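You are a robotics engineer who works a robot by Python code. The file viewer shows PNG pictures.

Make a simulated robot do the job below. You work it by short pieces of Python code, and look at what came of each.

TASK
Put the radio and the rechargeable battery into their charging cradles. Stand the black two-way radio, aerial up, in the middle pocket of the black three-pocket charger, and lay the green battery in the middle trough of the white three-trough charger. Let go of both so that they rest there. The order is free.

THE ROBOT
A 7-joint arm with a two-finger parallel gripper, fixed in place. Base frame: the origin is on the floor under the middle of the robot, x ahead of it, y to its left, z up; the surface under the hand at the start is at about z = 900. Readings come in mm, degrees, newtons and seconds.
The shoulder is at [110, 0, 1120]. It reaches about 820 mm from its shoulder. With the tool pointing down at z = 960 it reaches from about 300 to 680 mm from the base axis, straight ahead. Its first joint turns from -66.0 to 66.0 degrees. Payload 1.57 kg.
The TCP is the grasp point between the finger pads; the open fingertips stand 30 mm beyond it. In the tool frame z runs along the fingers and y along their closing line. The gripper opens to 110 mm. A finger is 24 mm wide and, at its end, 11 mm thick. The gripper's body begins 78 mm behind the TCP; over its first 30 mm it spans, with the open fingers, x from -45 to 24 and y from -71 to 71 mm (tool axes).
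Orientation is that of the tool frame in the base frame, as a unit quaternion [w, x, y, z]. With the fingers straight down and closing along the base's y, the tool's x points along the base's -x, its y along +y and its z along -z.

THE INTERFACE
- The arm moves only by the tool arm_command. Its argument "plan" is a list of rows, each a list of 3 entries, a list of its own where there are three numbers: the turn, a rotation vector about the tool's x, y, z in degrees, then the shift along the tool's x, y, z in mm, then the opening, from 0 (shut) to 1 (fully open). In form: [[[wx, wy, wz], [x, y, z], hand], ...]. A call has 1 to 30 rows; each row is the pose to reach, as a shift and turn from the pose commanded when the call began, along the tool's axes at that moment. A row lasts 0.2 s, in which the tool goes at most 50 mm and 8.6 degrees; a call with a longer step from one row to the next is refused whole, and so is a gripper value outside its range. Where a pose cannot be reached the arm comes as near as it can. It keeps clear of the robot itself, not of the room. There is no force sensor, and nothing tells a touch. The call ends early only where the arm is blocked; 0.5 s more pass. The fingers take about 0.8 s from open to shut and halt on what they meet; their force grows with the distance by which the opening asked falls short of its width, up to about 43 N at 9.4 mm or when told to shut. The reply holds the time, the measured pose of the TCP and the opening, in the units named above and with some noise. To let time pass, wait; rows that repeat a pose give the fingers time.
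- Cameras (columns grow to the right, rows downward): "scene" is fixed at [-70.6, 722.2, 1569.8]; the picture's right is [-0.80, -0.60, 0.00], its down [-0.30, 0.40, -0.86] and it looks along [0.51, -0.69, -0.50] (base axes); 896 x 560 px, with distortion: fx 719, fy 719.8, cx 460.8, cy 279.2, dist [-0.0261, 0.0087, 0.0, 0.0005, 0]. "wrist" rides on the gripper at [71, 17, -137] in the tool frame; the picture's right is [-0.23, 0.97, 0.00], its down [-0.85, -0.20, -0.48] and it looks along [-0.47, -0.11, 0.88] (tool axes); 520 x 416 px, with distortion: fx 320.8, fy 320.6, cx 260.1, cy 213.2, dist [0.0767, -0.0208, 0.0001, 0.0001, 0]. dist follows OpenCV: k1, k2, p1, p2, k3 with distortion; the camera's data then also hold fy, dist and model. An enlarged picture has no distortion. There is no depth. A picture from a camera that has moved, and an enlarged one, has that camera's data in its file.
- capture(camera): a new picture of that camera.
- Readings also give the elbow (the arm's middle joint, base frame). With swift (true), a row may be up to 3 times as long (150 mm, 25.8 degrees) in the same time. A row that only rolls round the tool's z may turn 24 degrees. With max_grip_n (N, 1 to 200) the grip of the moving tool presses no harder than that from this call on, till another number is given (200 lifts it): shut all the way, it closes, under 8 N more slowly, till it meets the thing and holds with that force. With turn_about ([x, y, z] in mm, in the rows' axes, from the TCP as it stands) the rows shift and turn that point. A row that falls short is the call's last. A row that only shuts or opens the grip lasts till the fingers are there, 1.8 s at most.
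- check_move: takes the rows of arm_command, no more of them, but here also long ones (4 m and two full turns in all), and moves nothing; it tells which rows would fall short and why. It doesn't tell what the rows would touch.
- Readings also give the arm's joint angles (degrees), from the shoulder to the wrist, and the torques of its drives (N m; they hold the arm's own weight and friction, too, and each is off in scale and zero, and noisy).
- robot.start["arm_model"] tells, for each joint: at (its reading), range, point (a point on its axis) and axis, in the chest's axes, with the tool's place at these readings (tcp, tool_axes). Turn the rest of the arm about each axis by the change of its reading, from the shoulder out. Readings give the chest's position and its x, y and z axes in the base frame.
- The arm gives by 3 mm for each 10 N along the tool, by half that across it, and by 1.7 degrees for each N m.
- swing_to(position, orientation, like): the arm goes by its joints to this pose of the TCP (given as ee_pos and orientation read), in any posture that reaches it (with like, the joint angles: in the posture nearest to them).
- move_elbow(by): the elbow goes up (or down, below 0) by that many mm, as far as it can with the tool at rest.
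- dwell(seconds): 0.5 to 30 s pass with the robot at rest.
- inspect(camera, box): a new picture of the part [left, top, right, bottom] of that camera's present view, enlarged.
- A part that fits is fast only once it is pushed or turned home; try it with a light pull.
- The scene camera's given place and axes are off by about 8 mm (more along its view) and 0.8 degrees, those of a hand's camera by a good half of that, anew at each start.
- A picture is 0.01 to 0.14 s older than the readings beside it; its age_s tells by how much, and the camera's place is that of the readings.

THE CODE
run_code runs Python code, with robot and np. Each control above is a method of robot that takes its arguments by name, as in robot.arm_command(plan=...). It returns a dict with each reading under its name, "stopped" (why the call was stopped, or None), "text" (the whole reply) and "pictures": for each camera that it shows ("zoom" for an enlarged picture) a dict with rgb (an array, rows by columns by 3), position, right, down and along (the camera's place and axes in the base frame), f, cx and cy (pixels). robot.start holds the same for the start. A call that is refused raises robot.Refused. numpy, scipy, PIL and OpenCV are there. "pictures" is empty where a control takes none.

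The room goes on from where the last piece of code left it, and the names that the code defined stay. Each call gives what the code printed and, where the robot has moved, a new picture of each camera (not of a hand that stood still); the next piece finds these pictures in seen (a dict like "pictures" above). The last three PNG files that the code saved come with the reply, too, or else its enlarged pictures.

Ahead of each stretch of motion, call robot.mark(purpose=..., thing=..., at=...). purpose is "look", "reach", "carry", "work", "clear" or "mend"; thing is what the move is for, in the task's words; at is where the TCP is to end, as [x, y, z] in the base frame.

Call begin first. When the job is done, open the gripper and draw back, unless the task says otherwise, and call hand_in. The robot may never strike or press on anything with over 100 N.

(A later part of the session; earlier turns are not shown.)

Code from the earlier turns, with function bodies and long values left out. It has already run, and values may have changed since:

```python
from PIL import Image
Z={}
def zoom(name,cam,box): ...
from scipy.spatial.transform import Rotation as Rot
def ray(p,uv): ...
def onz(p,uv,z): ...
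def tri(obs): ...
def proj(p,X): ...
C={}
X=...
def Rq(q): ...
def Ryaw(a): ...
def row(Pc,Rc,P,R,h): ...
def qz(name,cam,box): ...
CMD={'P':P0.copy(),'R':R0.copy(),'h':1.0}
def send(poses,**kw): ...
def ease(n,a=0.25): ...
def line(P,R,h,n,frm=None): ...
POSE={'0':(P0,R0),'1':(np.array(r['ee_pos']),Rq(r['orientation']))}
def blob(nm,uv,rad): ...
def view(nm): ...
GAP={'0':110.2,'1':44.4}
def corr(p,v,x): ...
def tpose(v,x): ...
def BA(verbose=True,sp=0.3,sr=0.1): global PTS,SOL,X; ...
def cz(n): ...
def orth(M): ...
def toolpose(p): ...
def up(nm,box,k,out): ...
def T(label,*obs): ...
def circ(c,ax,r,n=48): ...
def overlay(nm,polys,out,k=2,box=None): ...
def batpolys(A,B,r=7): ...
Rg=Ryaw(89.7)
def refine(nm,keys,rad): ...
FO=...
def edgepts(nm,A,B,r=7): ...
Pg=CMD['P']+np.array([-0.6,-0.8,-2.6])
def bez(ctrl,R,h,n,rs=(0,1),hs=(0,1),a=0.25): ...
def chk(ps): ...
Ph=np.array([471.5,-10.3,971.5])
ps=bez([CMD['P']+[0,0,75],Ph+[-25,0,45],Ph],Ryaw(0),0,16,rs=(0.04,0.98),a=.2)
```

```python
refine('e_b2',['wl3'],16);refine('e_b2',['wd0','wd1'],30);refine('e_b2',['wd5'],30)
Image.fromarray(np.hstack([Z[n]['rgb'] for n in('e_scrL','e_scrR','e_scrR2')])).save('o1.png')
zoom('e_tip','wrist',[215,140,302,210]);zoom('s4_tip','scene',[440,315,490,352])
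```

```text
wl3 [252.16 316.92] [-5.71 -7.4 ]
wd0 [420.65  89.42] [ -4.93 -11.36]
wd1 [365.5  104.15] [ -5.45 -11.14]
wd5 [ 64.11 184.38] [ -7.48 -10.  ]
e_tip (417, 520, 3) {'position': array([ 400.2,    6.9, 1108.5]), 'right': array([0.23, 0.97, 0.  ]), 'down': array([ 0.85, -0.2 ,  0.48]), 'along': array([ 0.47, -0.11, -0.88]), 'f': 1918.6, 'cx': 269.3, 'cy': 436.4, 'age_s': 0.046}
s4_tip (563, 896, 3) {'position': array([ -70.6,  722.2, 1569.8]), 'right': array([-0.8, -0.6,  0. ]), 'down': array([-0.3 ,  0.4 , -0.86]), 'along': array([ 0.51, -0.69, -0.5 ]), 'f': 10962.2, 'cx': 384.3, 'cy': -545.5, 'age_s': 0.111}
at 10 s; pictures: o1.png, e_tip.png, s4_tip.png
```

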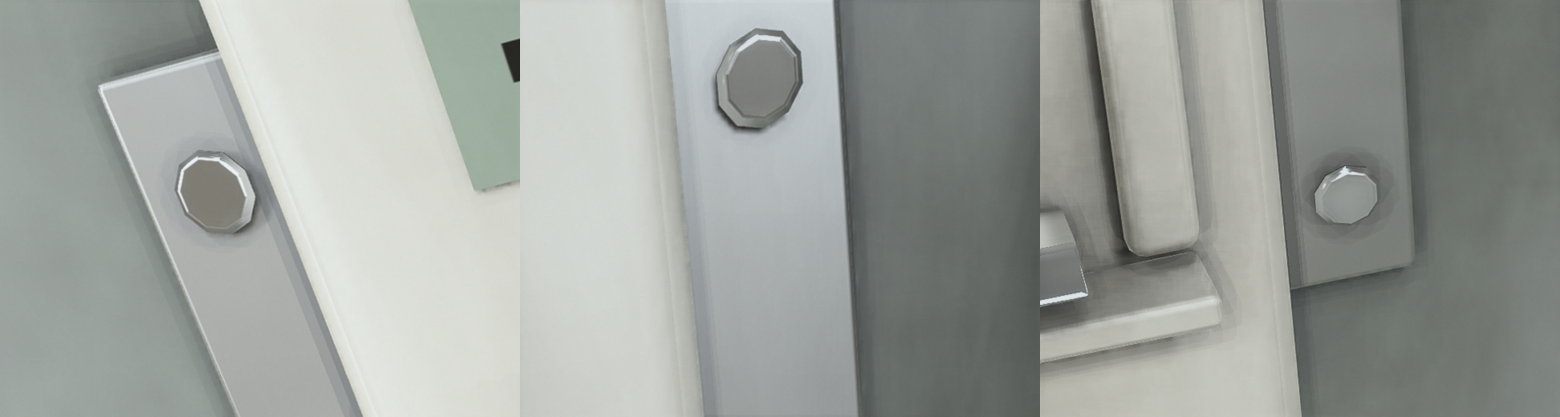

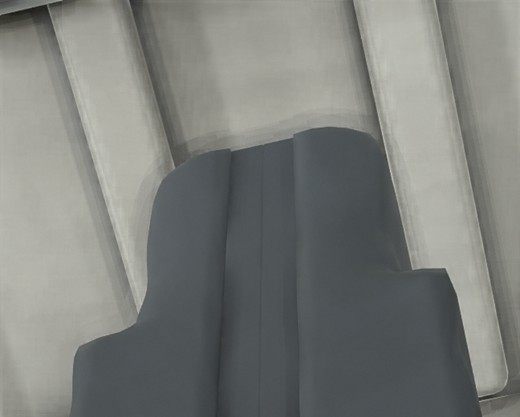

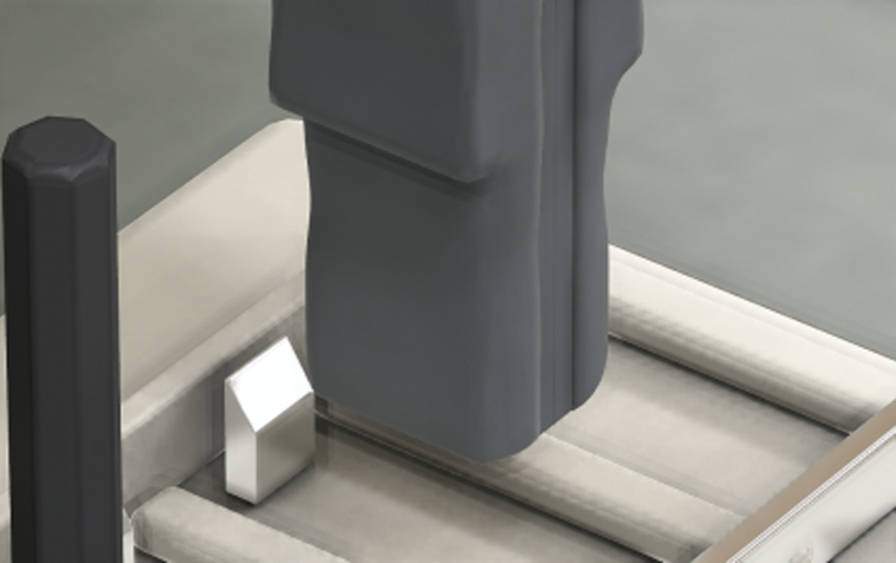

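```python
C['scr5'].append(('e_scrL',(214,193)));C['scr1'].append(('e_scrR',(241,76)));C['scr2'].append(('e_scrR2',(307,198)))
GAP['e']=-1.2
FO+=[('e_tip','e',1,1,(263,144),.3),('s4_tip','e',1,1,(556,421),.5)]
BA(False,sp=0.6,sr=0.12)
for v in POSE: print(v,tpose(v,X)[0])
for k in('wl0','wl5','wd2','scr5','scr1','scr2','bl2','bl3','ant','knob'):print(k,PTS[k])
zt=PTS['wd2'][2]-0.3
for z in(zt+6.5,zt+7,zt+8):
    q=[onz(cz('e_b2'),uv,z) for uv in[(107,108),(168,36),(326,333),(383,280)]];a=(q[0]+q[1])/2;b=(q[2]+q[3])/2
    print(z,a,b,np.degrees(np.arctan2(*(b-a)[1::-1])),np.linalg.norm(q[0]-q[1]),np.linalg.norm(q[2]-q[3]),np.linalg.norm(b-a))
T('white end',('e_b2',(137.5,72)),('s4_b',(610,297)))
T('green end',('e_b2',(354.5,306.5)),('s4_b',(213,281)))
```

```text
cost 17.734052687833664
s [ 2.31  1.57  4.33  0.59 -0.49  0.1 ] +- [2.36 2.3  2.77 0.13 0.14 0.14]
w [-2.51  0.65 -2.88 -0.24 -0.16  0.22] +- [0.48 0.59 0.91 0.13 0.14 0.14]
0 [ 0.14 -0.11  0.02 -0.   -0.    0.07] +- [0.54 0.55 0.56 0.1  0.1  0.1 ]
1 [-0.21 -0.14 -0.51 -0.02  0.07 -0.04] +- [0.45 0.41 0.56 0.11 0.13 0.1 ]
c [-0.34  0.02  0.99  0.02 -0.09 -0.07] +- [0.45 0.4  0.63 0.11 0.15 0.11]
e [ 0.46  0.28 -0.13  0.03 -0.04  0.  ] +- [0.55 0.48 0.51 0.12 0.12 0.09]
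f [11.59  0.73 30.05] +- [0.21 0.18 0.69]
0 [ 325.24  121.29 1275.92]
1 [309.24  -4.18 985.84]
c [310.74  -8.22 935.69]
e [471.92  -9.97 971.03]
wl0 [426.65  24.66 919.63]
wl5 [426.46 -45.   919.63]
wd2 [399.16  -5.42 919.67]
scr5 [403.28 -79.67 903.64]
scr1 [403.31  59.85 903.43]
scr2 [509.34  59.52 903.39]
bl2 [435.75 309.03 912.55]
bl3 [435.85 329.01 912.55]
ant [ 422.71  113.27 1054.42]
knob [ 393.08  110.12 1011.58]
925.8703173169621 [388.56 -21.62 925.87] [429.29   3.13 925.87] 31.284363479325418 13.822420177075328 12.675691695449444 47.65780099494961
926.3703173169621 [388.59 -21.55 926.37] [429.21   3.13 926.37] 31.284363479325393 13.785122355234991 12.64148815623538 47.52920324231016
927.3703173169621 [388.65 -21.41 927.37] [429.05   3.14 927.37] 31.28436347932538 13.710526711554387 12.573081077807279 47.27200773703121
white end [388.61 -21.38 926.73] [0.06 0.06]
green end [429.21   3.16 925.83] [0.06 0.06]
at 10 s; pictures: none, as the robot has not moved
```

```python
Pg=np.array([408.0,-10.0,950.6]);Rg=Ryaw(31.3)
ps=bez([CMD['P']+[-30,0,8],Pg+[0,0,40],Pg+[0,0,28],Pg],Rg,0.25,11,rs=(0,.7))
ps=[(P,R,0.25) for P,R,h in ps]
print(np.array([p[0] for p in ps]).round(0).tolist())
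if chk(ps):
    robot.mark(purpose='mend',thing='green battery',at=Pg.tolist())
    r=send(ps)
    zoom('f_bat','wrist',[195,125,335,237]);zoom('s5_f','scene',[465,335,540,390]);qz('f_led','wrist',[170,150,390,285]);print(toolpose(Z['f_bat'])[0])
```

```text
[[469.0, -10.0, 972.0], [462.0, -10.0, 974.0], [452.0, -10.0, 977.0], [443.0, -10.0, 979.0], [433.0, -10.0, 981.0], [423.0, -10.0, 981.0], [414.0, -10.0, 979.0], [409.0, -10.0, 970.0], [408.0, -10.0, 961.0], [408.0, -10.0, 953.0], [408.0, -10.0, 951.0]]
max step [9.8  4.94]
every row is in reach
stopped None pos [408.1, -7.5, 951.1] err [0.1 2.5 0.5] rot err [-0.05 -0.25 -0.2 ] gap 28.2 t 12.8
 joints [-36.2, 38.4, -43.9, 122.6, 45.8, 36.7, -71.3] tq [-0.33, -8.53, -2.41, -1.0, -0.26, -0.11, -0.08]
f_bat (417, 520, 3) {'position': array([ 337.9,  -29.6, 1087.1]), 'right': array([-0.31,  0.95, -0.  ]), 'down': array([0.83, 0.27, 0.48]), 'along': array([ 0.46,  0.15, -0.88]), 'f': 1196.1, 'cx': 241.8, 'cy': 327.8, 'age_s': 0.054}
s5_f (563, 896, 3) {'position': array([ -70.6,  722.2, 1569.8]), 'right': array([-0.8, -0.6,  0. ]), 'down': array([-0.3 ,  0.4 , -0.86]), 'along': array([ 0.51, -0.69, -0.5 ]), 'f': 7369.2, 'cx': 20.6, 'cy': -571.9, 'age_s': 0.12}
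[408.05  -8.23 949.78]
at 13 s; pictures: scene, wrist, f_bat.png, s5_f.png
```

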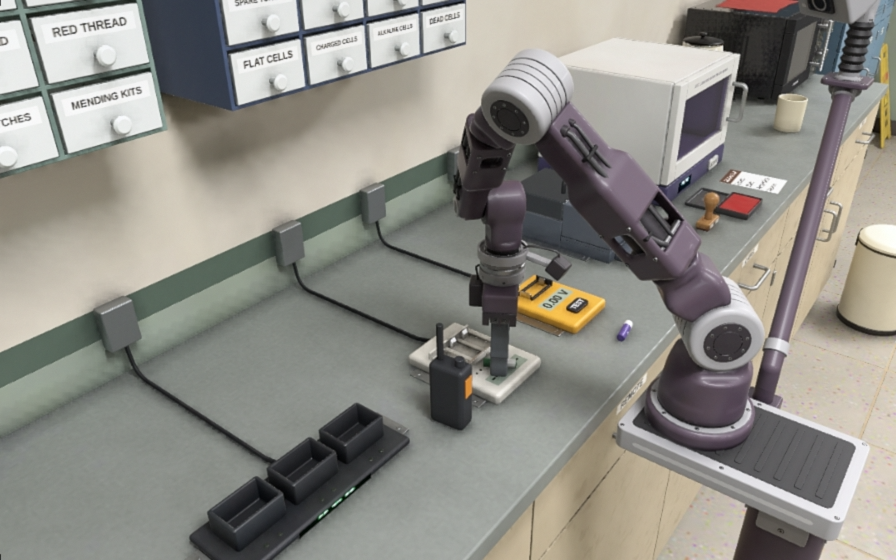

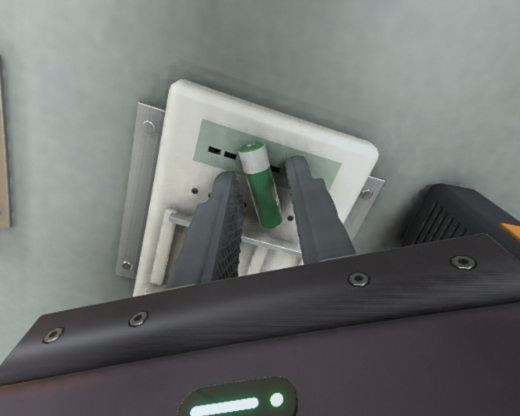

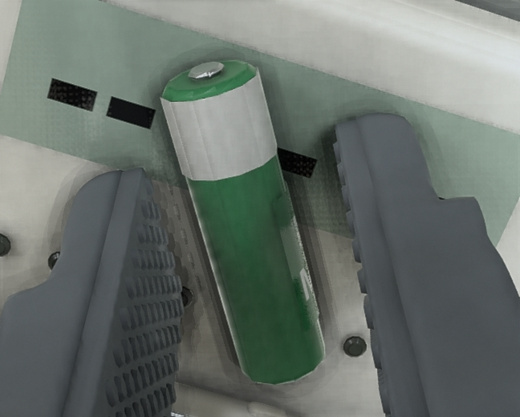

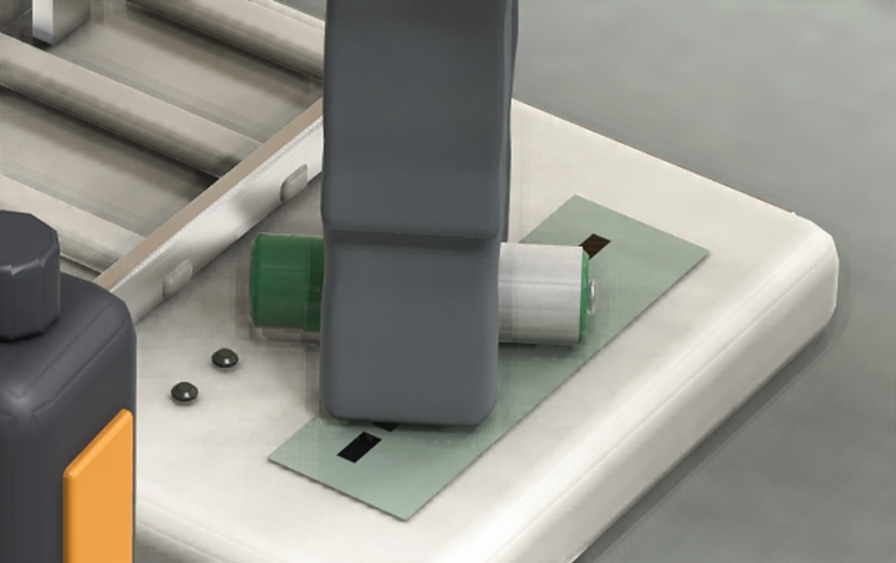

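```python
POSE['f1']=toolpose(Z['f_bat'])
_view=view
def view(nm): return {'f':'f1'}.get(nm[0]) or _view(nm)
qz('f_scrL','wrist',[105,92,192,162]);qz('f_scrR','wrist',[325,158,412,228]);qz('f_scrL2','wrist',[85,232,172,302])
X['f1']=np.zeros(6)
refine('f_bat',['wd4','wd5'],29);refine('f_bat',['wl1'],15)
for n,k in(('f_scrL','scr5'),('f_scrR','scr1')):print(n,proj(cz(n),PTS[k]))
Image.fromarray(np.hstack([Z[n]['rgb'] for n in('f_scrL','f_scrR','f_scrL2')])).save('o1.png')
```

```text
wd4 [129.65 119.56] [ 1.25 -7.12]
wd5 [ 70.99 101.27] [ 0.62 -6.94]
wl1 [353.38 353.85] [ 0.18 -7.05]
f_scrL [[254.69 220.39]]
f_scrR [[256.07 228.1 ]]
at 13 s; pictures: o1.png
```

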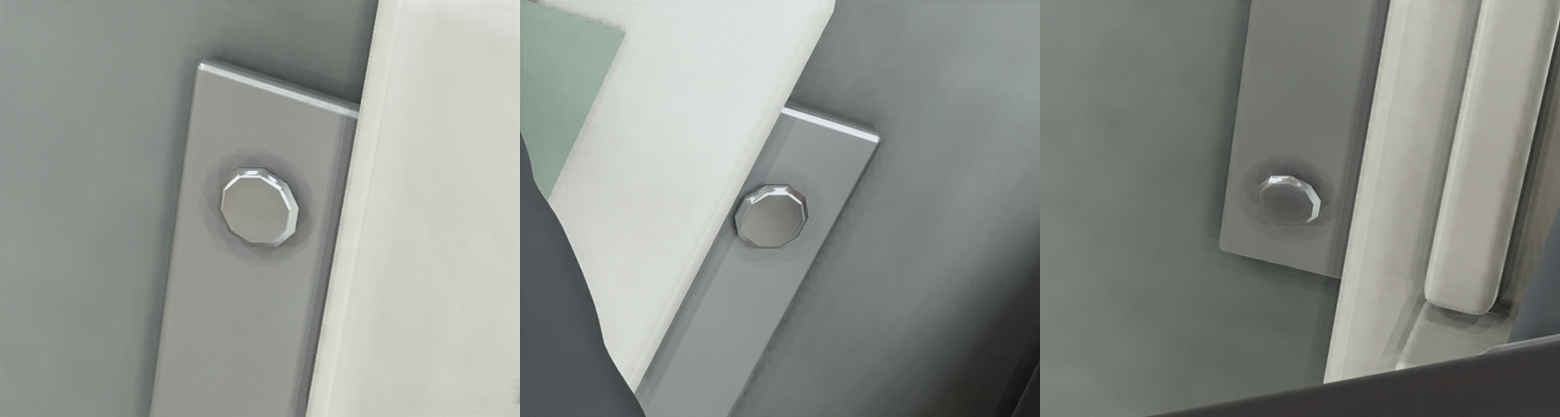

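```python
C['scr5'].append(('f_scrL',(256.5,210)));C['scr1'].append(('f_scrR',(252.5,221)))
BA(False,sp=0.6,sr=0.12)
for v in POSE: print(v,tpose(v,X)[0])
for k in('wl0','wl5','wd2','scr5','scr1','scr2','bl2','bl3','ant','knob'):print(k,PTS[k])
```

```text
cost 19.70766058911741
s [ 2.02  1.29  3.92  0.56 -0.46  0.11] +- [2.29 2.28 2.72 0.13 0.14 0.14]
w [-2.54  0.71 -2.93 -0.23 -0.15  0.24] +- [0.47 0.59 0.89 0.13 0.13 0.14]
0 [ 0.08 -0.14 -0.03 -0.    0.01  0.05] +- [0.53 0.55 0.56 0.1  0.1  0.1 ]
1 [-0.38 -0.17 -0.77 -0.02  0.09 -0.05] +- [0.48 0.38 0.59 0.11 0.15 0.1 ]
c [-0.54 -0.01  0.69  0.02 -0.09 -0.08] +- [0.48 0.37 0.6  0.11 0.15 0.11]
e [ 0.29  0.21 -0.43  0.02 -0.05 -0.02] +- [0.48 0.41 0.54 0.11 0.13 0.09]
f1 [0.52 0.12 0.58 0.01 0.   0.04] +- [0.44 0.34 0.61 0.11 0.12 0.1 ]
f [11.57  0.74 30.05] +- [0.21 0.18 0.69]
0 [ 325.18  121.26 1275.87]
1 [309.07  -4.21 985.58]
c [310.54  -8.25 935.39]
e [471.75 -10.04 970.73]
f1 [408.57  -8.11 950.36]
wl0 [426.51  24.63 919.29]
wl5 [426.29 -45.06 919.29]
wd2 [398.99  -5.46 919.35]
scr5 [403.08 -79.74 903.31]
scr1 [403.29  59.78 903.12]
scr2 [509.27  59.47 903.05]
bl2 [435.73 309.15 912.31]
bl3 [435.85 329.14 912.31]
ant [ 422.65  113.25 1054.21]
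knob [ 392.99  110.12 1011.35]
at 13 s; pictures: none, as the robot has not moved
```

```python
robot.mark(purpose='mend',thing='green battery',at=CMD['P'].tolist())
r=send([(CMD['P'],CMD['R'],0.0)],max_grip_n=15)
qz('g_bat','wrist',[205,125,325,232])
if 10<r['finger_gap']<16:
    Ph=np.array([471.8,-10.8,968.5])
    ps=bez([CMD['P']+[0,0,30],Ph+[-25,0,5],Ph],Ryaw(0),0,9,rs=(0.12,0.95))
    print(np.array([p[0] for p in ps]).round(0).tolist())
    if chk(ps):
        robot.mark(purpose='carry',thing='green battery',at=Ph.tolist())
        r=send(ps)
        Image.fromarray(Z['g_bat']['rgb']).save('o1.png')
        zoom('h_bat','wrist',[205,125,325,232]);zoom('s6_f','scene',[435,310,510,367]);print(toolpose(Z['h_bat'])[0])
```

```text
stopped None pos [408.1, -7.5, 951.1] err [0.1 2.5 0.5] rot err [-0.05 -0.25 -0.2 ] gap 12.9 t 14.5
 joints [-36.2, 38.4, -43.9, 122.6, 45.8, 36.7, -71.3] tq [-0.26, -8.55, -2.52, -0.97, -0.3, -0.09, -0.06]
[[408.0, -10.0, 954.0], [411.0, -10.0, 963.0], [419.0, -10.0, 969.0], [428.0, -10.0, 972.0], [439.0, -11.0, 973.0], [449.0, -11.0, 972.0], [459.0, -11.0, 971.0], [468.0, -11.0, 969.0], [472.0, -11.0, 968.0]]
max step [10.38  5.09]
every row is in reach
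stopped None pos [472.1, -9.9, 967.9] err [ 0.3  0.9 -0.6] rot err [ 0.23 -0.11  0.11] gap 12.9 t 16.8
 joints [-37.3, 47.3, -53.9, 105.3, 47.9, 53.5, -39.1] tq [0.08, -9.82, -3.43, -1.5, -0.43, 0.05, -0.01]
h_bat (417, 520, 3) {'position': array([ 400.2,    6.5, 1107.3]), 'right': array([0.22, 0.97, 0.  ]), 'down': array([ 0.86, -0.2 ,  0.48]), 'along': array([ 0.47, -0.11, -0.88]), 'f': 1255.9, 'cx': 240.9, 'cy': 343.5, 'age_s': 0.051}
s6_f (563, 896, 3) {'position': array([ -70.6,  722.2, 1569.8]), 'right': array([-0.8, -0.6,  0. ]), 'down': array([-0.3 ,  0.4 , -0.86]), 'along': array([ 0.51, -0.69, -0.5 ]), 'f': 7110.2, 'cx': 332.5, 'cy': -304.3, 'age_s': 0.083}
[471.49 -10.44 969.95]
at 17 s; pictures: scene, wrist, o1.png, h_bat.png, s6_f.png
```

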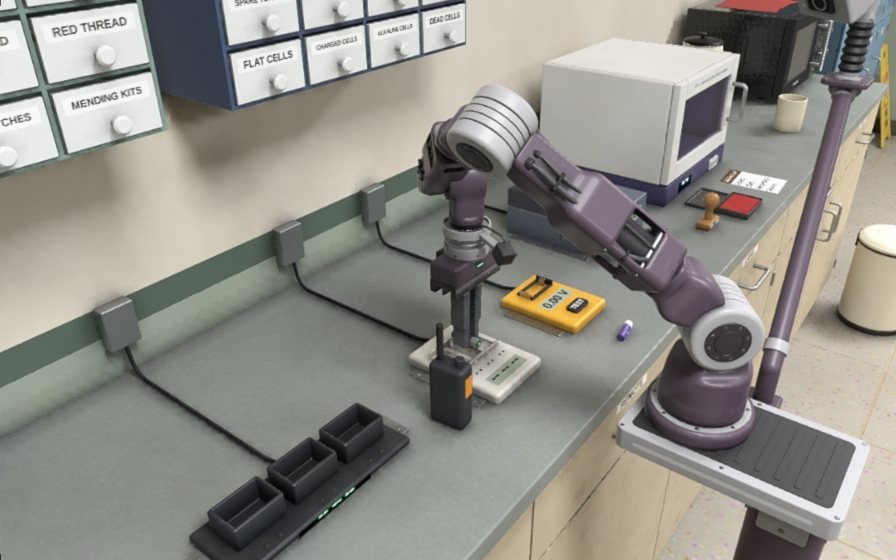

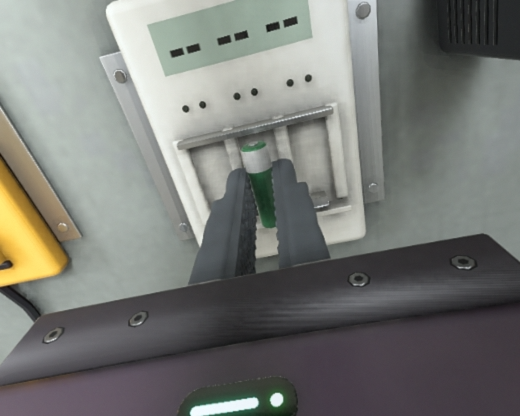

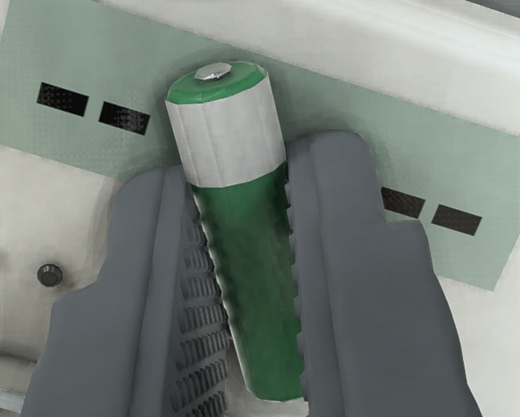

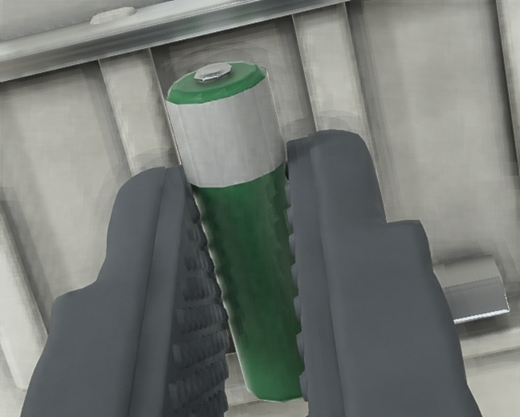

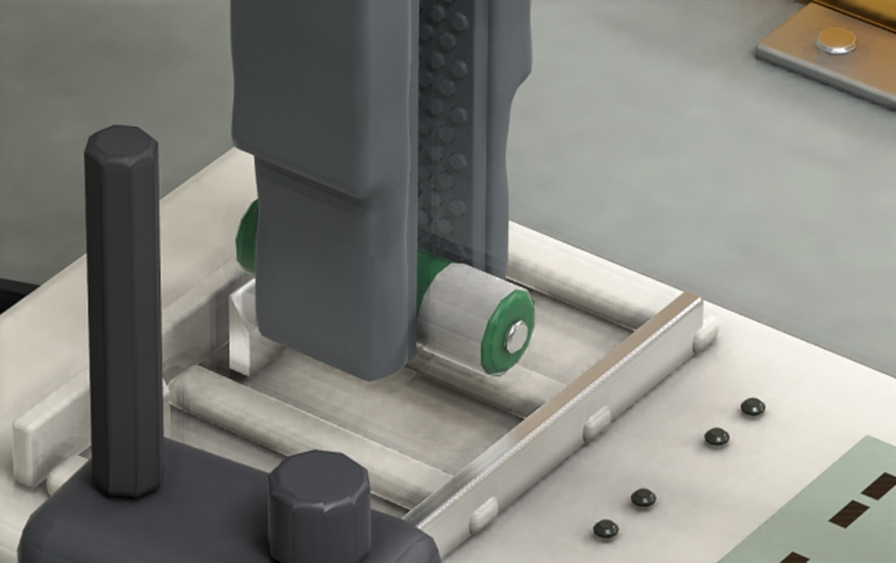

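```python
POSE['h']=toolpose(Z['h_bat']);X['h']=np.zeros(6)
qz('h_led','wrist',[160,0,320,128]);zoom('h_bar','wrist',[170,95,345,235])
refine('h_led',['wl%d'%i for i in range(6)],20);refine('h_led',['wd%d'%i for i in range(6)],34)
BA(False,sp=0.7,sr=0.12)
for v in POSE: print(v,tpose(v,X)[0],Rot.from_matrix(tpose(v,X)[1]@Ryaw(0).T).as_rotvec(degrees=True))
nub=T('nub',('h_bat',(212.5,70.5)),('s6_f',(517.5,336.5)))
T('peak+y',('s_tr',(173,201)),('b_clip',(8,143)),('w_white',(315,304)))
T('sh+y',('s_tr',(193,240)),('b_clip',(53,121)))
T('sh-y',('s_tr',(235,209)),('b_clip',(17,69)))
T('bot+y',('s_tr',(193,295)),('b_clip',(90,92)),('w_white',(317,270)))
T('bot-y',('s_tr',(235,265)),('b_clip',(53,39)),('w_white',(286,276)))
T('bar in',('s_tr',(694,198)),('b_bar',(62,65)))
T('bar out',('s_tr',(709,205)),('b_bar',(80,58)))
T('ridge end',('s_tr',(124,291)),('b_clip',(88,163)))
A=nub+[1.3,0,0];B=nub+[49.8,0,0]
overlay('h_bat',batpolys(A,B),'o1.png',2);overlay('s6_f',batpolys(A,B)+[[[445,-55,929.2],[445.2,35,929.2]]],'o2.png',2,(200,160,740,520))
```

```text
h_bar (417, 520, 3) {'position': array([ 400.2,    6.5, 1107.3]), 'right': array([0.22, 0.97, 0.  ]), 'down': array([ 0.86, -0.2 ,  0.48]), 'along': array([ 0.47, -0.11, -0.88]), 'f': 959.0, 'cx': 267.6, 'cy': 351.1, 'age_s': 0.051}
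wl0 [477.58 256.  ] [ 2.71 -7.93]
wl1 [419.49 270.24] [ 1.95 -7.46]
wl2 [305.61 297.83] [ 0.37 -6.42]
wl3 [249.56 311.44] [-0.43 -6.01]
wl4 [139.86 338.62] [-2.04 -5.55]
wl5 [ 85.82 351.98] [-2.81 -5.36]
wd0 [419.8   80.45] [ 1.83 -8.77]
wd1 [364.   95.3] [ 1.11 -8.39]
wd2 [263.64 122.41] [-0.14 -8.33]
wd3 [209.69 136.71] [-0.87 -7.99]
wd4 [111.86 162.38] [-1.94 -7.12]
wd5 [ 59.29 176.13] [-2.3  -6.68]
cost 22.81629109060831
s [ 2.05  1.74  4.68  0.6  -0.46  0.1 ] +- [2.33 2.33 2.85 0.13 0.14 0.14]
w [-2.55  0.66 -2.84 -0.24 -0.14  0.22] +- [0.47 0.58 0.89 0.13 0.13 0.14]
0 [ 0.   -0.16 -0.09 -0.01  0.03  0.05] +- [0.59 0.62 0.64 0.1  0.11 0.09]
1 [-0.51 -0.13 -0.45 -0.01  0.08 -0.03] +- [0.52 0.41 0.56 0.11 0.14 0.09]
c [-0.67  0.03  1.13  0.02 -0.08 -0.05] +- [0.52 0.4  0.62 0.11 0.14 0.1 ]
e [ 0.06  0.33 -0.1   0.02 -0.03 -0.02] +- [0.45 0.41 0.52 0.11 0.12 0.09]
f1 [0.35 0.23 0.97 0.01 0.01 0.06] +- [0.44 0.36 0.65 0.11 0.12 0.11]
h [ 0.85 -0.27 -0.95  0.01 -0.03 -0.04] +- [0.47 0.41 0.63 0.12 0.13 0.1 ]
f [11.57  0.73 30.04] +- [0.21 0.18 0.69]
0 [ 325.1   121.24 1275.81] [-0.01  0.03  0.05]
1 [308.94  -4.17 985.9 ] [-0.08 -0.16 89.97]
c [310.41  -8.21 935.83] [-0.27 -0.11 89.78]
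e [471.51  -9.92 971.06] [ 0.04 -0.    0.06]
f1 [408.39  -8.   950.75] [-0.29  0.01 31.19]
h [472.34 -10.7  969.  ] [ 0.07 -0.    0.14]
nub [446.76 -10.72 944.09] [0.1 0.1]
peak+y [497.97  -5.34 933.4 ] [0.36 0.37 0.47]
sh+y [494.22  -5.49 928.4 ] [0.32 0.32]
sh-y [493.95 -14.69 928.54] [0.34 0.34]
bot+y [494.56  -5.38 919.19] [0.22 0.21 0.27]
bot-y [494.58 -14.94 918.98] [0.13 0.13 0.23]
bar in [444.51 -54.13 929.17] [0.05 0.05]
bar out [442.08 -54.36 928.78] [0.05 0.05]
ridge end [498.56   4.36 923.51] [0.44 0.44]
at 17 s; pictures: h_bar.png, o1.png, o2.png
```

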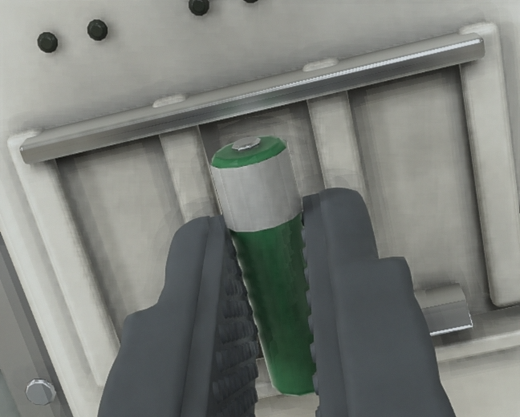

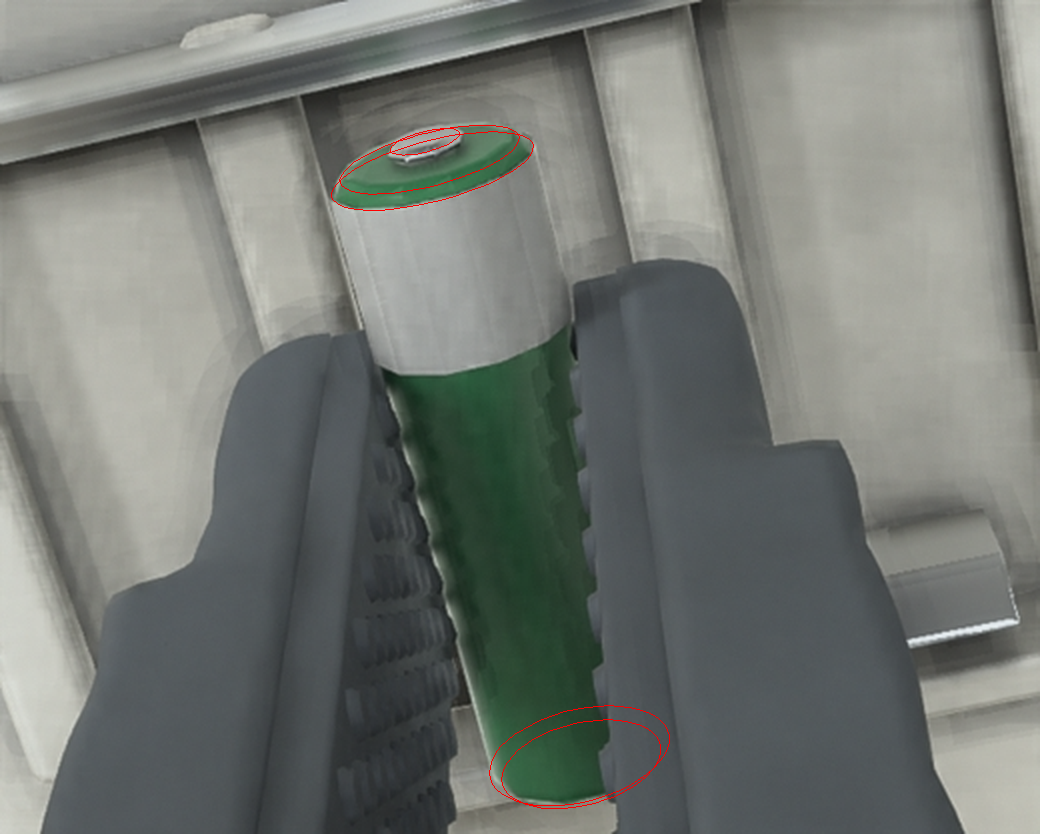

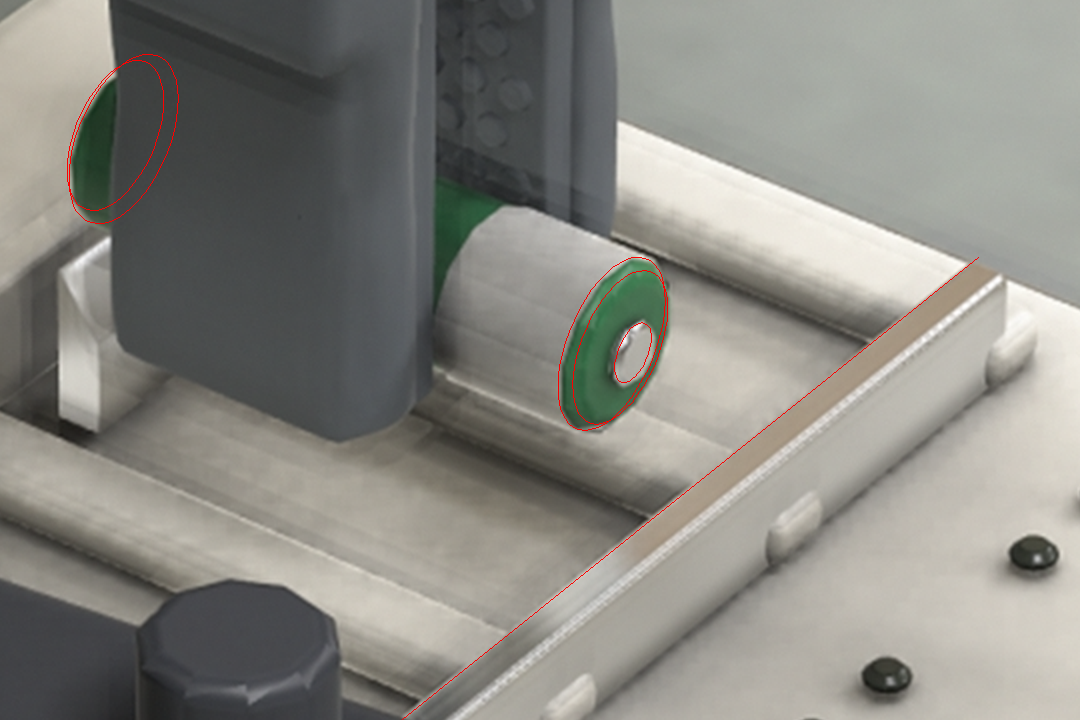

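```python
Pi=CMD['P']+np.array([-0.6,0.3,-16.0])
robot.mark(purpose='carry',thing='green battery',at=Pi.round(1).tolist())
r=send(line(Pi,CMD['R'],0,6))
zoom('i_bat','wrist',[205,125,325,232]);zoom('s7_f','scene',[435,315,510,372]);qz('i_led','wrist',[150,0,330,140]);print(toolpose(Z['i_bat'])[0])
```

```text
stopped None pos [471.7, -9.8, 955.7] err [0.5 0.7 3.2] rot err [0.   0.11 0.  ] gap 12.9 t 18.2
 joints [-36.5, 48.6, -52.3, 106.0, 49.4, 51.5, -40.2] tq [0.08, -6.45, -1.86, -0.71, -0.02, -0.35, -0.03]
i_bat (417, 520, 3) {'position': array([ 400.8,    8.3, 1092.8]), 'right': array([0.22, 0.97, 0.  ]), 'down': array([ 0.86, -0.2 ,  0.48]), 'along': array([ 0.47, -0.11, -0.88]), 'f': 1255.9, 'cx': 240.9, 'cy': 343.5, 'age_s': 0.039}
s7_f (563, 896, 3) {'position': array([ -70.6,  722.2, 1569.8]), 'right': array([-0.8, -0.6,  0. ]), 'down': array([-0.3 ,  0.4 , -0.86]), 'along': array([ 0.51, -0.69, -0.5 ]), 'f': 7110.2, 'cx': 332.5, 'cy': -353.9, 'age_s': 0.071}
[472.05  -8.78 955.44]
at 18 s; pictures: scene, wrist, i_bat.png, s7_f.png
```

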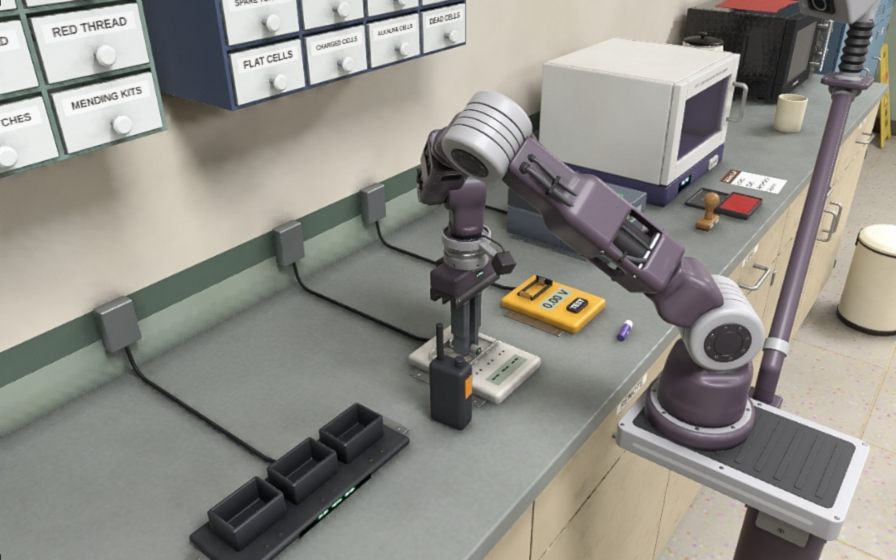

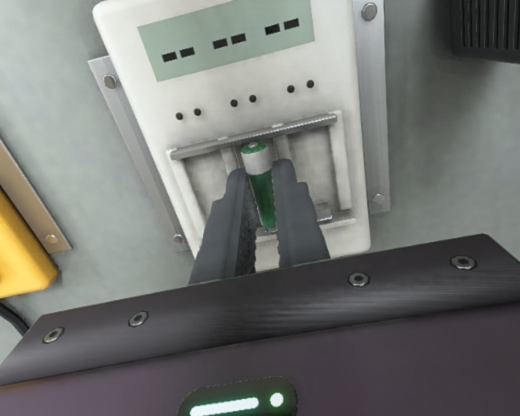

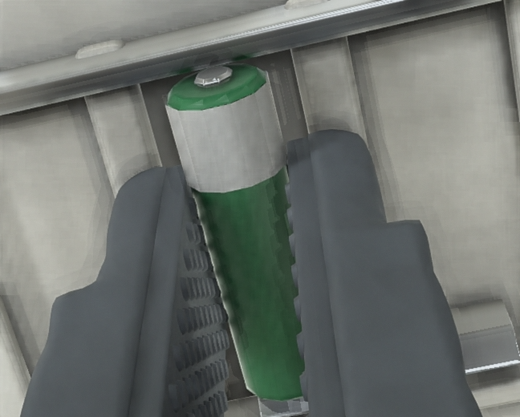

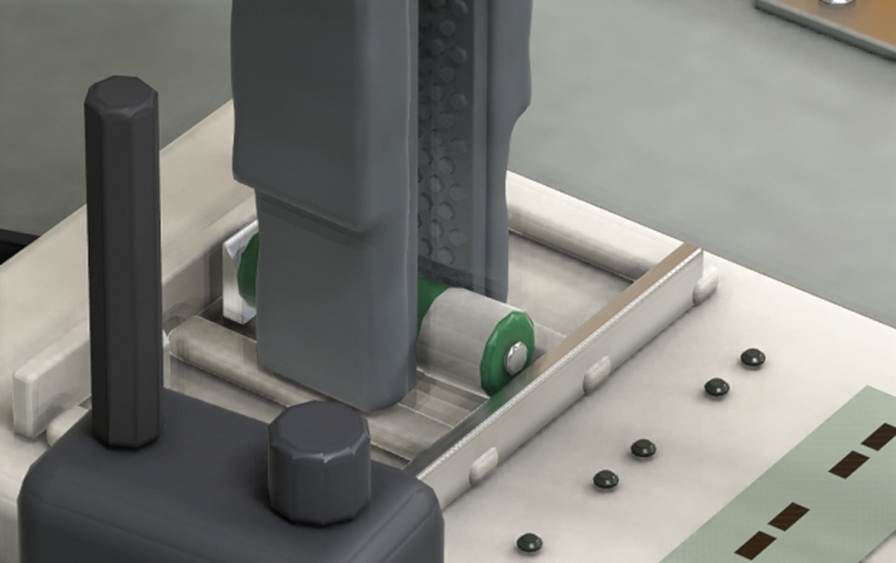

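```python
POSE['i']=toolpose(Z['i_bat']);X['i']=np.zeros(6)
refine('i_led',['wl%d'%i for i in range(6)],20);refine('i_led',['wd%d'%i for i in range(6)],34)
BA(False,sp=0.7,sr=0.12)
for v in 'hi': print(v,tpose(v,X)[0],Rot.from_matrix(tpose(v,X)[1]@Ryaw(0).T).as_rotvec(degrees=True))
T('nub h',('h_bat',(212.5,70.5)),('s6_f',(517.5,336.5)))
nub=T('nub',('i_bat',(213,74)),('s7_f',(517.5,358.5)))
T('bar in',('s_tr',(694,198)),('b_bar',(62,65)))
zoom('i_nub','wrist',[215,110,302,180]);zoom('s7_n','scene',[458,335,498,365]);zoom('s7_c','scene',[440,325,480,355])
```

```text
wl0 [455.19 235.08] [6.25 2.28]
wl1 [399.3  248.83] [6.17 2.18]
wl2 [289.98 275.27] [5.49 2.64]
wl3 [236.24 288.32] [5.47 2.69]
wl4 [131.23 314.19] [4.93 2.67]
wl5 [ 79.58 326.87] [4.75 2.69]
wd0 [399.4   66.57] [6.51 3.06]
wd1 [345.48  81.  ] [6.29 3.13]
wd2 [248.66 107.08] [6.07 2.87]
wd3 [196.65 120.92] [5.93 2.95]
wd4 [102.61 145.8 ] [5.85 3.17]
wd5 [ 52.2  159.05] [5.87 3.33]
cost 24.455170033030466
s [ 2.36  2.06  4.5   0.62 -0.48  0.1 ] +- [2.3  2.32 2.77 0.13 0.13 0.14]
w [-2.62  0.62 -2.91 -0.26 -0.12  0.2 ] +- [0.47 0.57 0.87 0.13 0.13 0.13]
0 [ 0.02 -0.11 -0.06 -0.01  0.03  0.05] +- [0.59 0.61 0.63 0.1  0.1  0.09]
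1 [-0.4  -0.07 -0.36 -0.01  0.07 -0.02] +- [0.49 0.41 0.51 0.11 0.13 0.09]
c [-0.56  0.1   1.23  0.02 -0.09 -0.04] +- [0.49 0.4  0.57 0.11 0.15 0.1 ]
e [ 0.21  0.48  0.01  0.02 -0.03 -0.02] +- [0.43 0.4  0.46 0.11 0.12 0.09]
f1 [0.49 0.37 1.09 0.01 0.01 0.07] +- [0.42 0.35 0.61 0.11 0.12 0.11]
h [ 1.01 -0.12 -0.85  0.01 -0.03 -0.04] +- [0.44 0.4  0.55 0.12 0.13 0.09]
i [-0.47 -0.73 -0.27 -0.    0.   -0.01] +- [0.43 0.4  0.5  0.12 0.12 0.09]
f [11.58  0.74 30.04] +- [0.21 0.18 0.69]
h [472.5  -10.55 969.09] [ 0.07 -0.    0.14]
i [471.58  -9.51 955.17] [-0.    0.05  0.17]
nub h [446.88 -10.58 944.24] [0.11 0.11]
nub [445.98  -9.49 931.92] [0.09 0.09]
bar in [444.65 -53.99 929.33] [0.04 0.04]
i_nub (417, 520, 3) {'position': array([ 400.8,    8.3, 1092.8]), 'right': array([0.22, 0.97, 0.  ]), 'down': array([ 0.86, -0.2 ,  0.48]), 'along': array([ 0.47, -0.11, -0.88]), 'f': 1921.5, 'cx': 269.5, 'cy': 614.7, 'age_s': 0.039}
s7_n (563, 896, 3) {'position': array([ -70.6,  722.2, 1569.8]), 'right': array([-0.8, -0.6,  0. ]), 'down': array([-0.3 ,  0.4 , -0.86]), 'along': array([ 0.51, -0.69, -0.5 ]), 'f': 11037.0, 'cx': 184.2, 'cy': -804.6, 'age_s': 0.071}
s7_c (563, 896, 3) {'position': array([ -70.6,  722.2, 1569.8]), 'right': array([-0.8, -0.6,  0. ]), 'down': array([-0.3 ,  0.4 , -0.86]), 'along': array([ 0.51, -0.69, -0.5 ]), 'f': 11037.0, 'cx': 460.7, 'cy': -651.0, 'age_s': 0.071}
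at 18 s; pictures: i_nub.png, s7_n.png, s7_c.png
```

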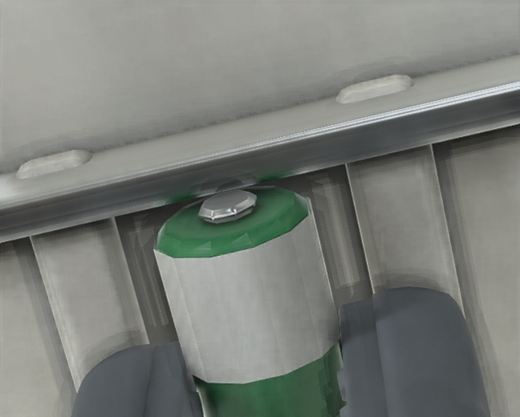

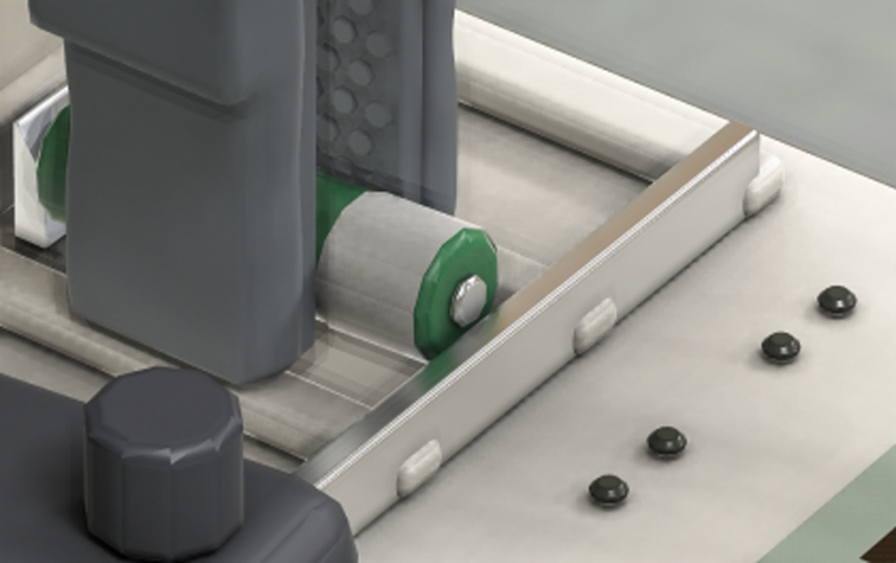

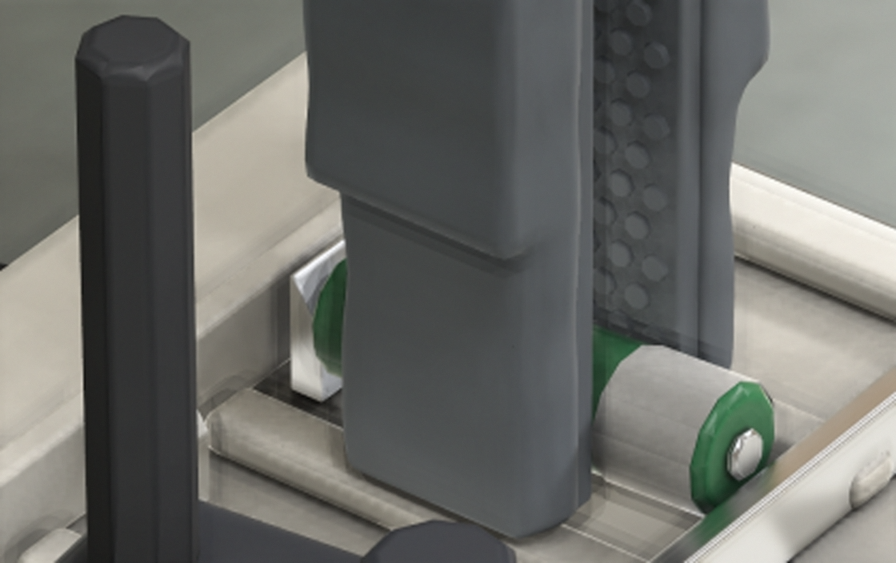

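```python
for z in(928.3,929.3):
    print(z,[onz(cz('h_bat'),uv,z).round(2).tolist() for uv in[(20,77),(150,48),(293,15)]],[onz(cz('i_nub'),uv,z).round(2).tolist() for uv in[(32,236),(115,217),(346,164)]])
Pc=CMD['P'].copy();Rc=CMD['R']
Pi=Pc+np.array([2.3,-0.3,0.2])
robot.mark(purpose='work',thing='green battery',at=Pi.round(1).tolist())
r=send([(Pc+[0.8,-.1,2.2],Rc,0),(Pc+[2.0,-.3,2.6],Rc,0),(Pc+[2.3,-.3,1.6],Rc,0),(Pi,Rc,0)])
zoom('j_bat','wrist',[205,125,325,232]);zoom('s8_f','scene',[435,315,510,372]);qz('j_led','wrist',[150,0,330,140]);print(toolpose(Z['j_bat'])[0])
```

```text
928.3 [[445.99, -39.77, 928.3], [446.21, -20.01, 928.3], [446.3, 1.27, 928.3]] [[446.11, -27.5, 928.3], [446.13, -19.8, 928.3], [446.16, 1.25, 928.3]]
929.3 [[445.74, -39.53, 929.3], [445.96, -19.87, 929.3], [446.04, 1.28, 929.3]] [[445.83, -27.3, 929.3], [445.84, -19.65, 929.3], [445.87, 1.27, 929.3]]
stopped None pos [472.6, -9.7, 955.1] err [-0.9  1.1  2.4] rot err [ 0.23 -0.    0.11] gap 12.9 t 19.2
 joints [-36.2, 48.6, -52.1, 105.7, 49.3, 51.6, -40.0] tq [1.68, -8.35, -3.33, -0.98, -0.27, -1.62, -0.16]
j_bat (417, 520, 3) {'position': array([ 401.7,    6.1, 1092.6]), 'right': array([0.23, 0.97, 0.  ]), 'down': array([ 0.86, -0.2 ,  0.48]), 'along': array([ 0.47, -0.1 , -0.88]), 'f': 1255.9, 'cx': 240.9, 'cy': 343.5, 'age_s': 0.043}
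s8_f (563, 896, 3) {'position': array([ -70.6,  722.2, 1569.8]), 'right': array([-0.8, -0.6,  0. ]), 'down': array([-0.3 ,  0.4 , -0.86]), 'along': array([ 0.51, -0.69, -0.5 ]), 'f': 7110.2, 'cx': 332.5, 'cy': -353.9, 'age_s': 0.075}
[472.84 -10.76 955.16]
at 19 s; pictures: scene, wrist, j_bat.png, s8_f.png
```

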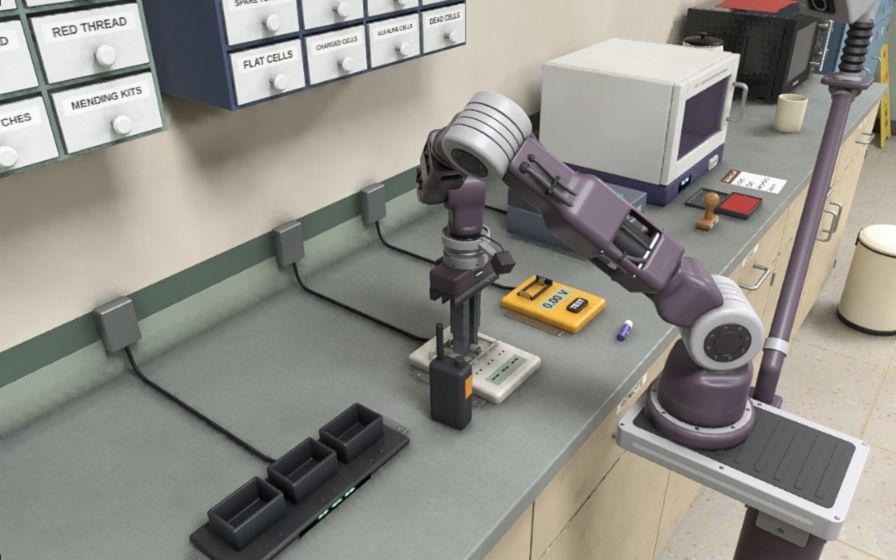

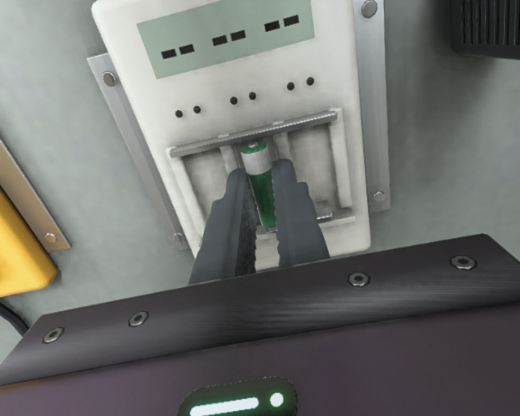

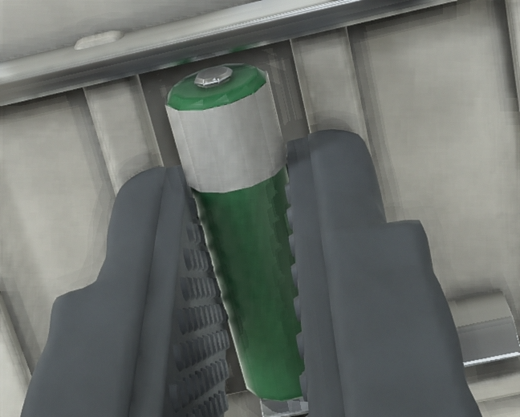

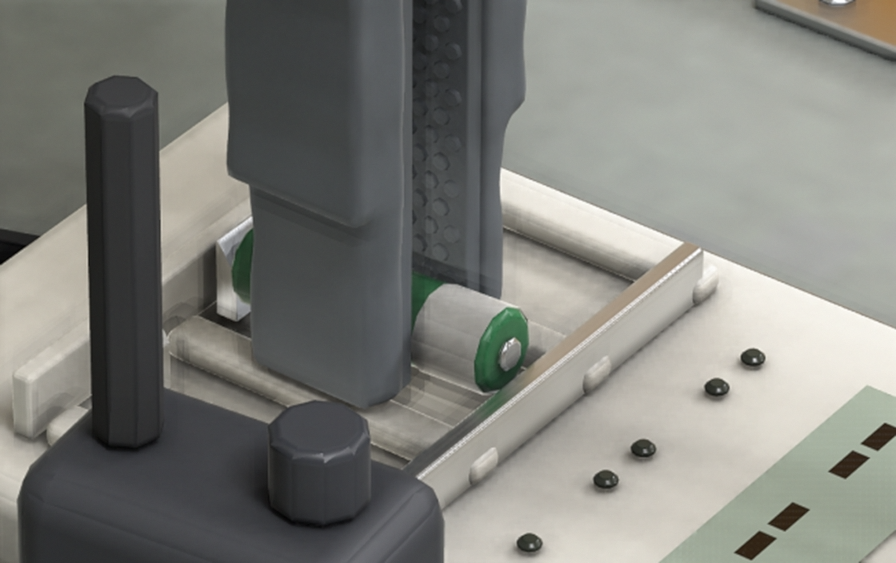

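```python
Pc=CMD['P'].copy();Pi=Pc+np.array([0,-0.2,-3.2])
robot.mark(purpose='work',thing='green battery',at=Pi.round(1).tolist())
r=send(line(Pi,Rc,0,3))
zoom('k_bat','wrist',[205,125,325,232]);zoom('s9_f','scene',[435,315,510,372]);qz('k_led','wrist',[150,0,330,140]);print(toolpose(Z['k_bat'])[0])
```

```text
stopped None pos [472.6, -9.7, 955.1] err [-0.9  1.3  5.6] rot err [ 0.11 -0.    0.11] gap 12.9 t 19.9
 joints [-36.3, 48.7, -52.1, 105.6, 49.3, 51.6, -40.0] tq [1.76, -5.32, -2.13, -0.48, -0.05, -2.03, -0.15]
k_bat (417, 520, 3) {'position': array([ 401.7,    6.3, 1092.6]), 'right': array([0.23, 0.97, 0.  ]), 'down': array([ 0.86, -0.2 ,  0.48]), 'along': array([ 0.47, -0.11, -0.88]), 'f': 1255.9, 'cx': 240.9, 'cy': 343.5, 'age_s': 0.045}
s9_f (563, 896, 3) {'position': array([ -70.6,  722.2, 1569.8]), 'right': array([-0.8, -0.6,  0. ]), 'down': array([-0.3 ,  0.4 , -0.86]), 'along': array([ 0.51, -0.69, -0.5 ]), 'f': 7110.2, 'cx': 332.5, 'cy': -353.9, 'age_s': 0.11}
[472.87 -10.72 955.2 ]
at 20 s; pictures: scene, wrist, k_bat.png, s9_f.png
```

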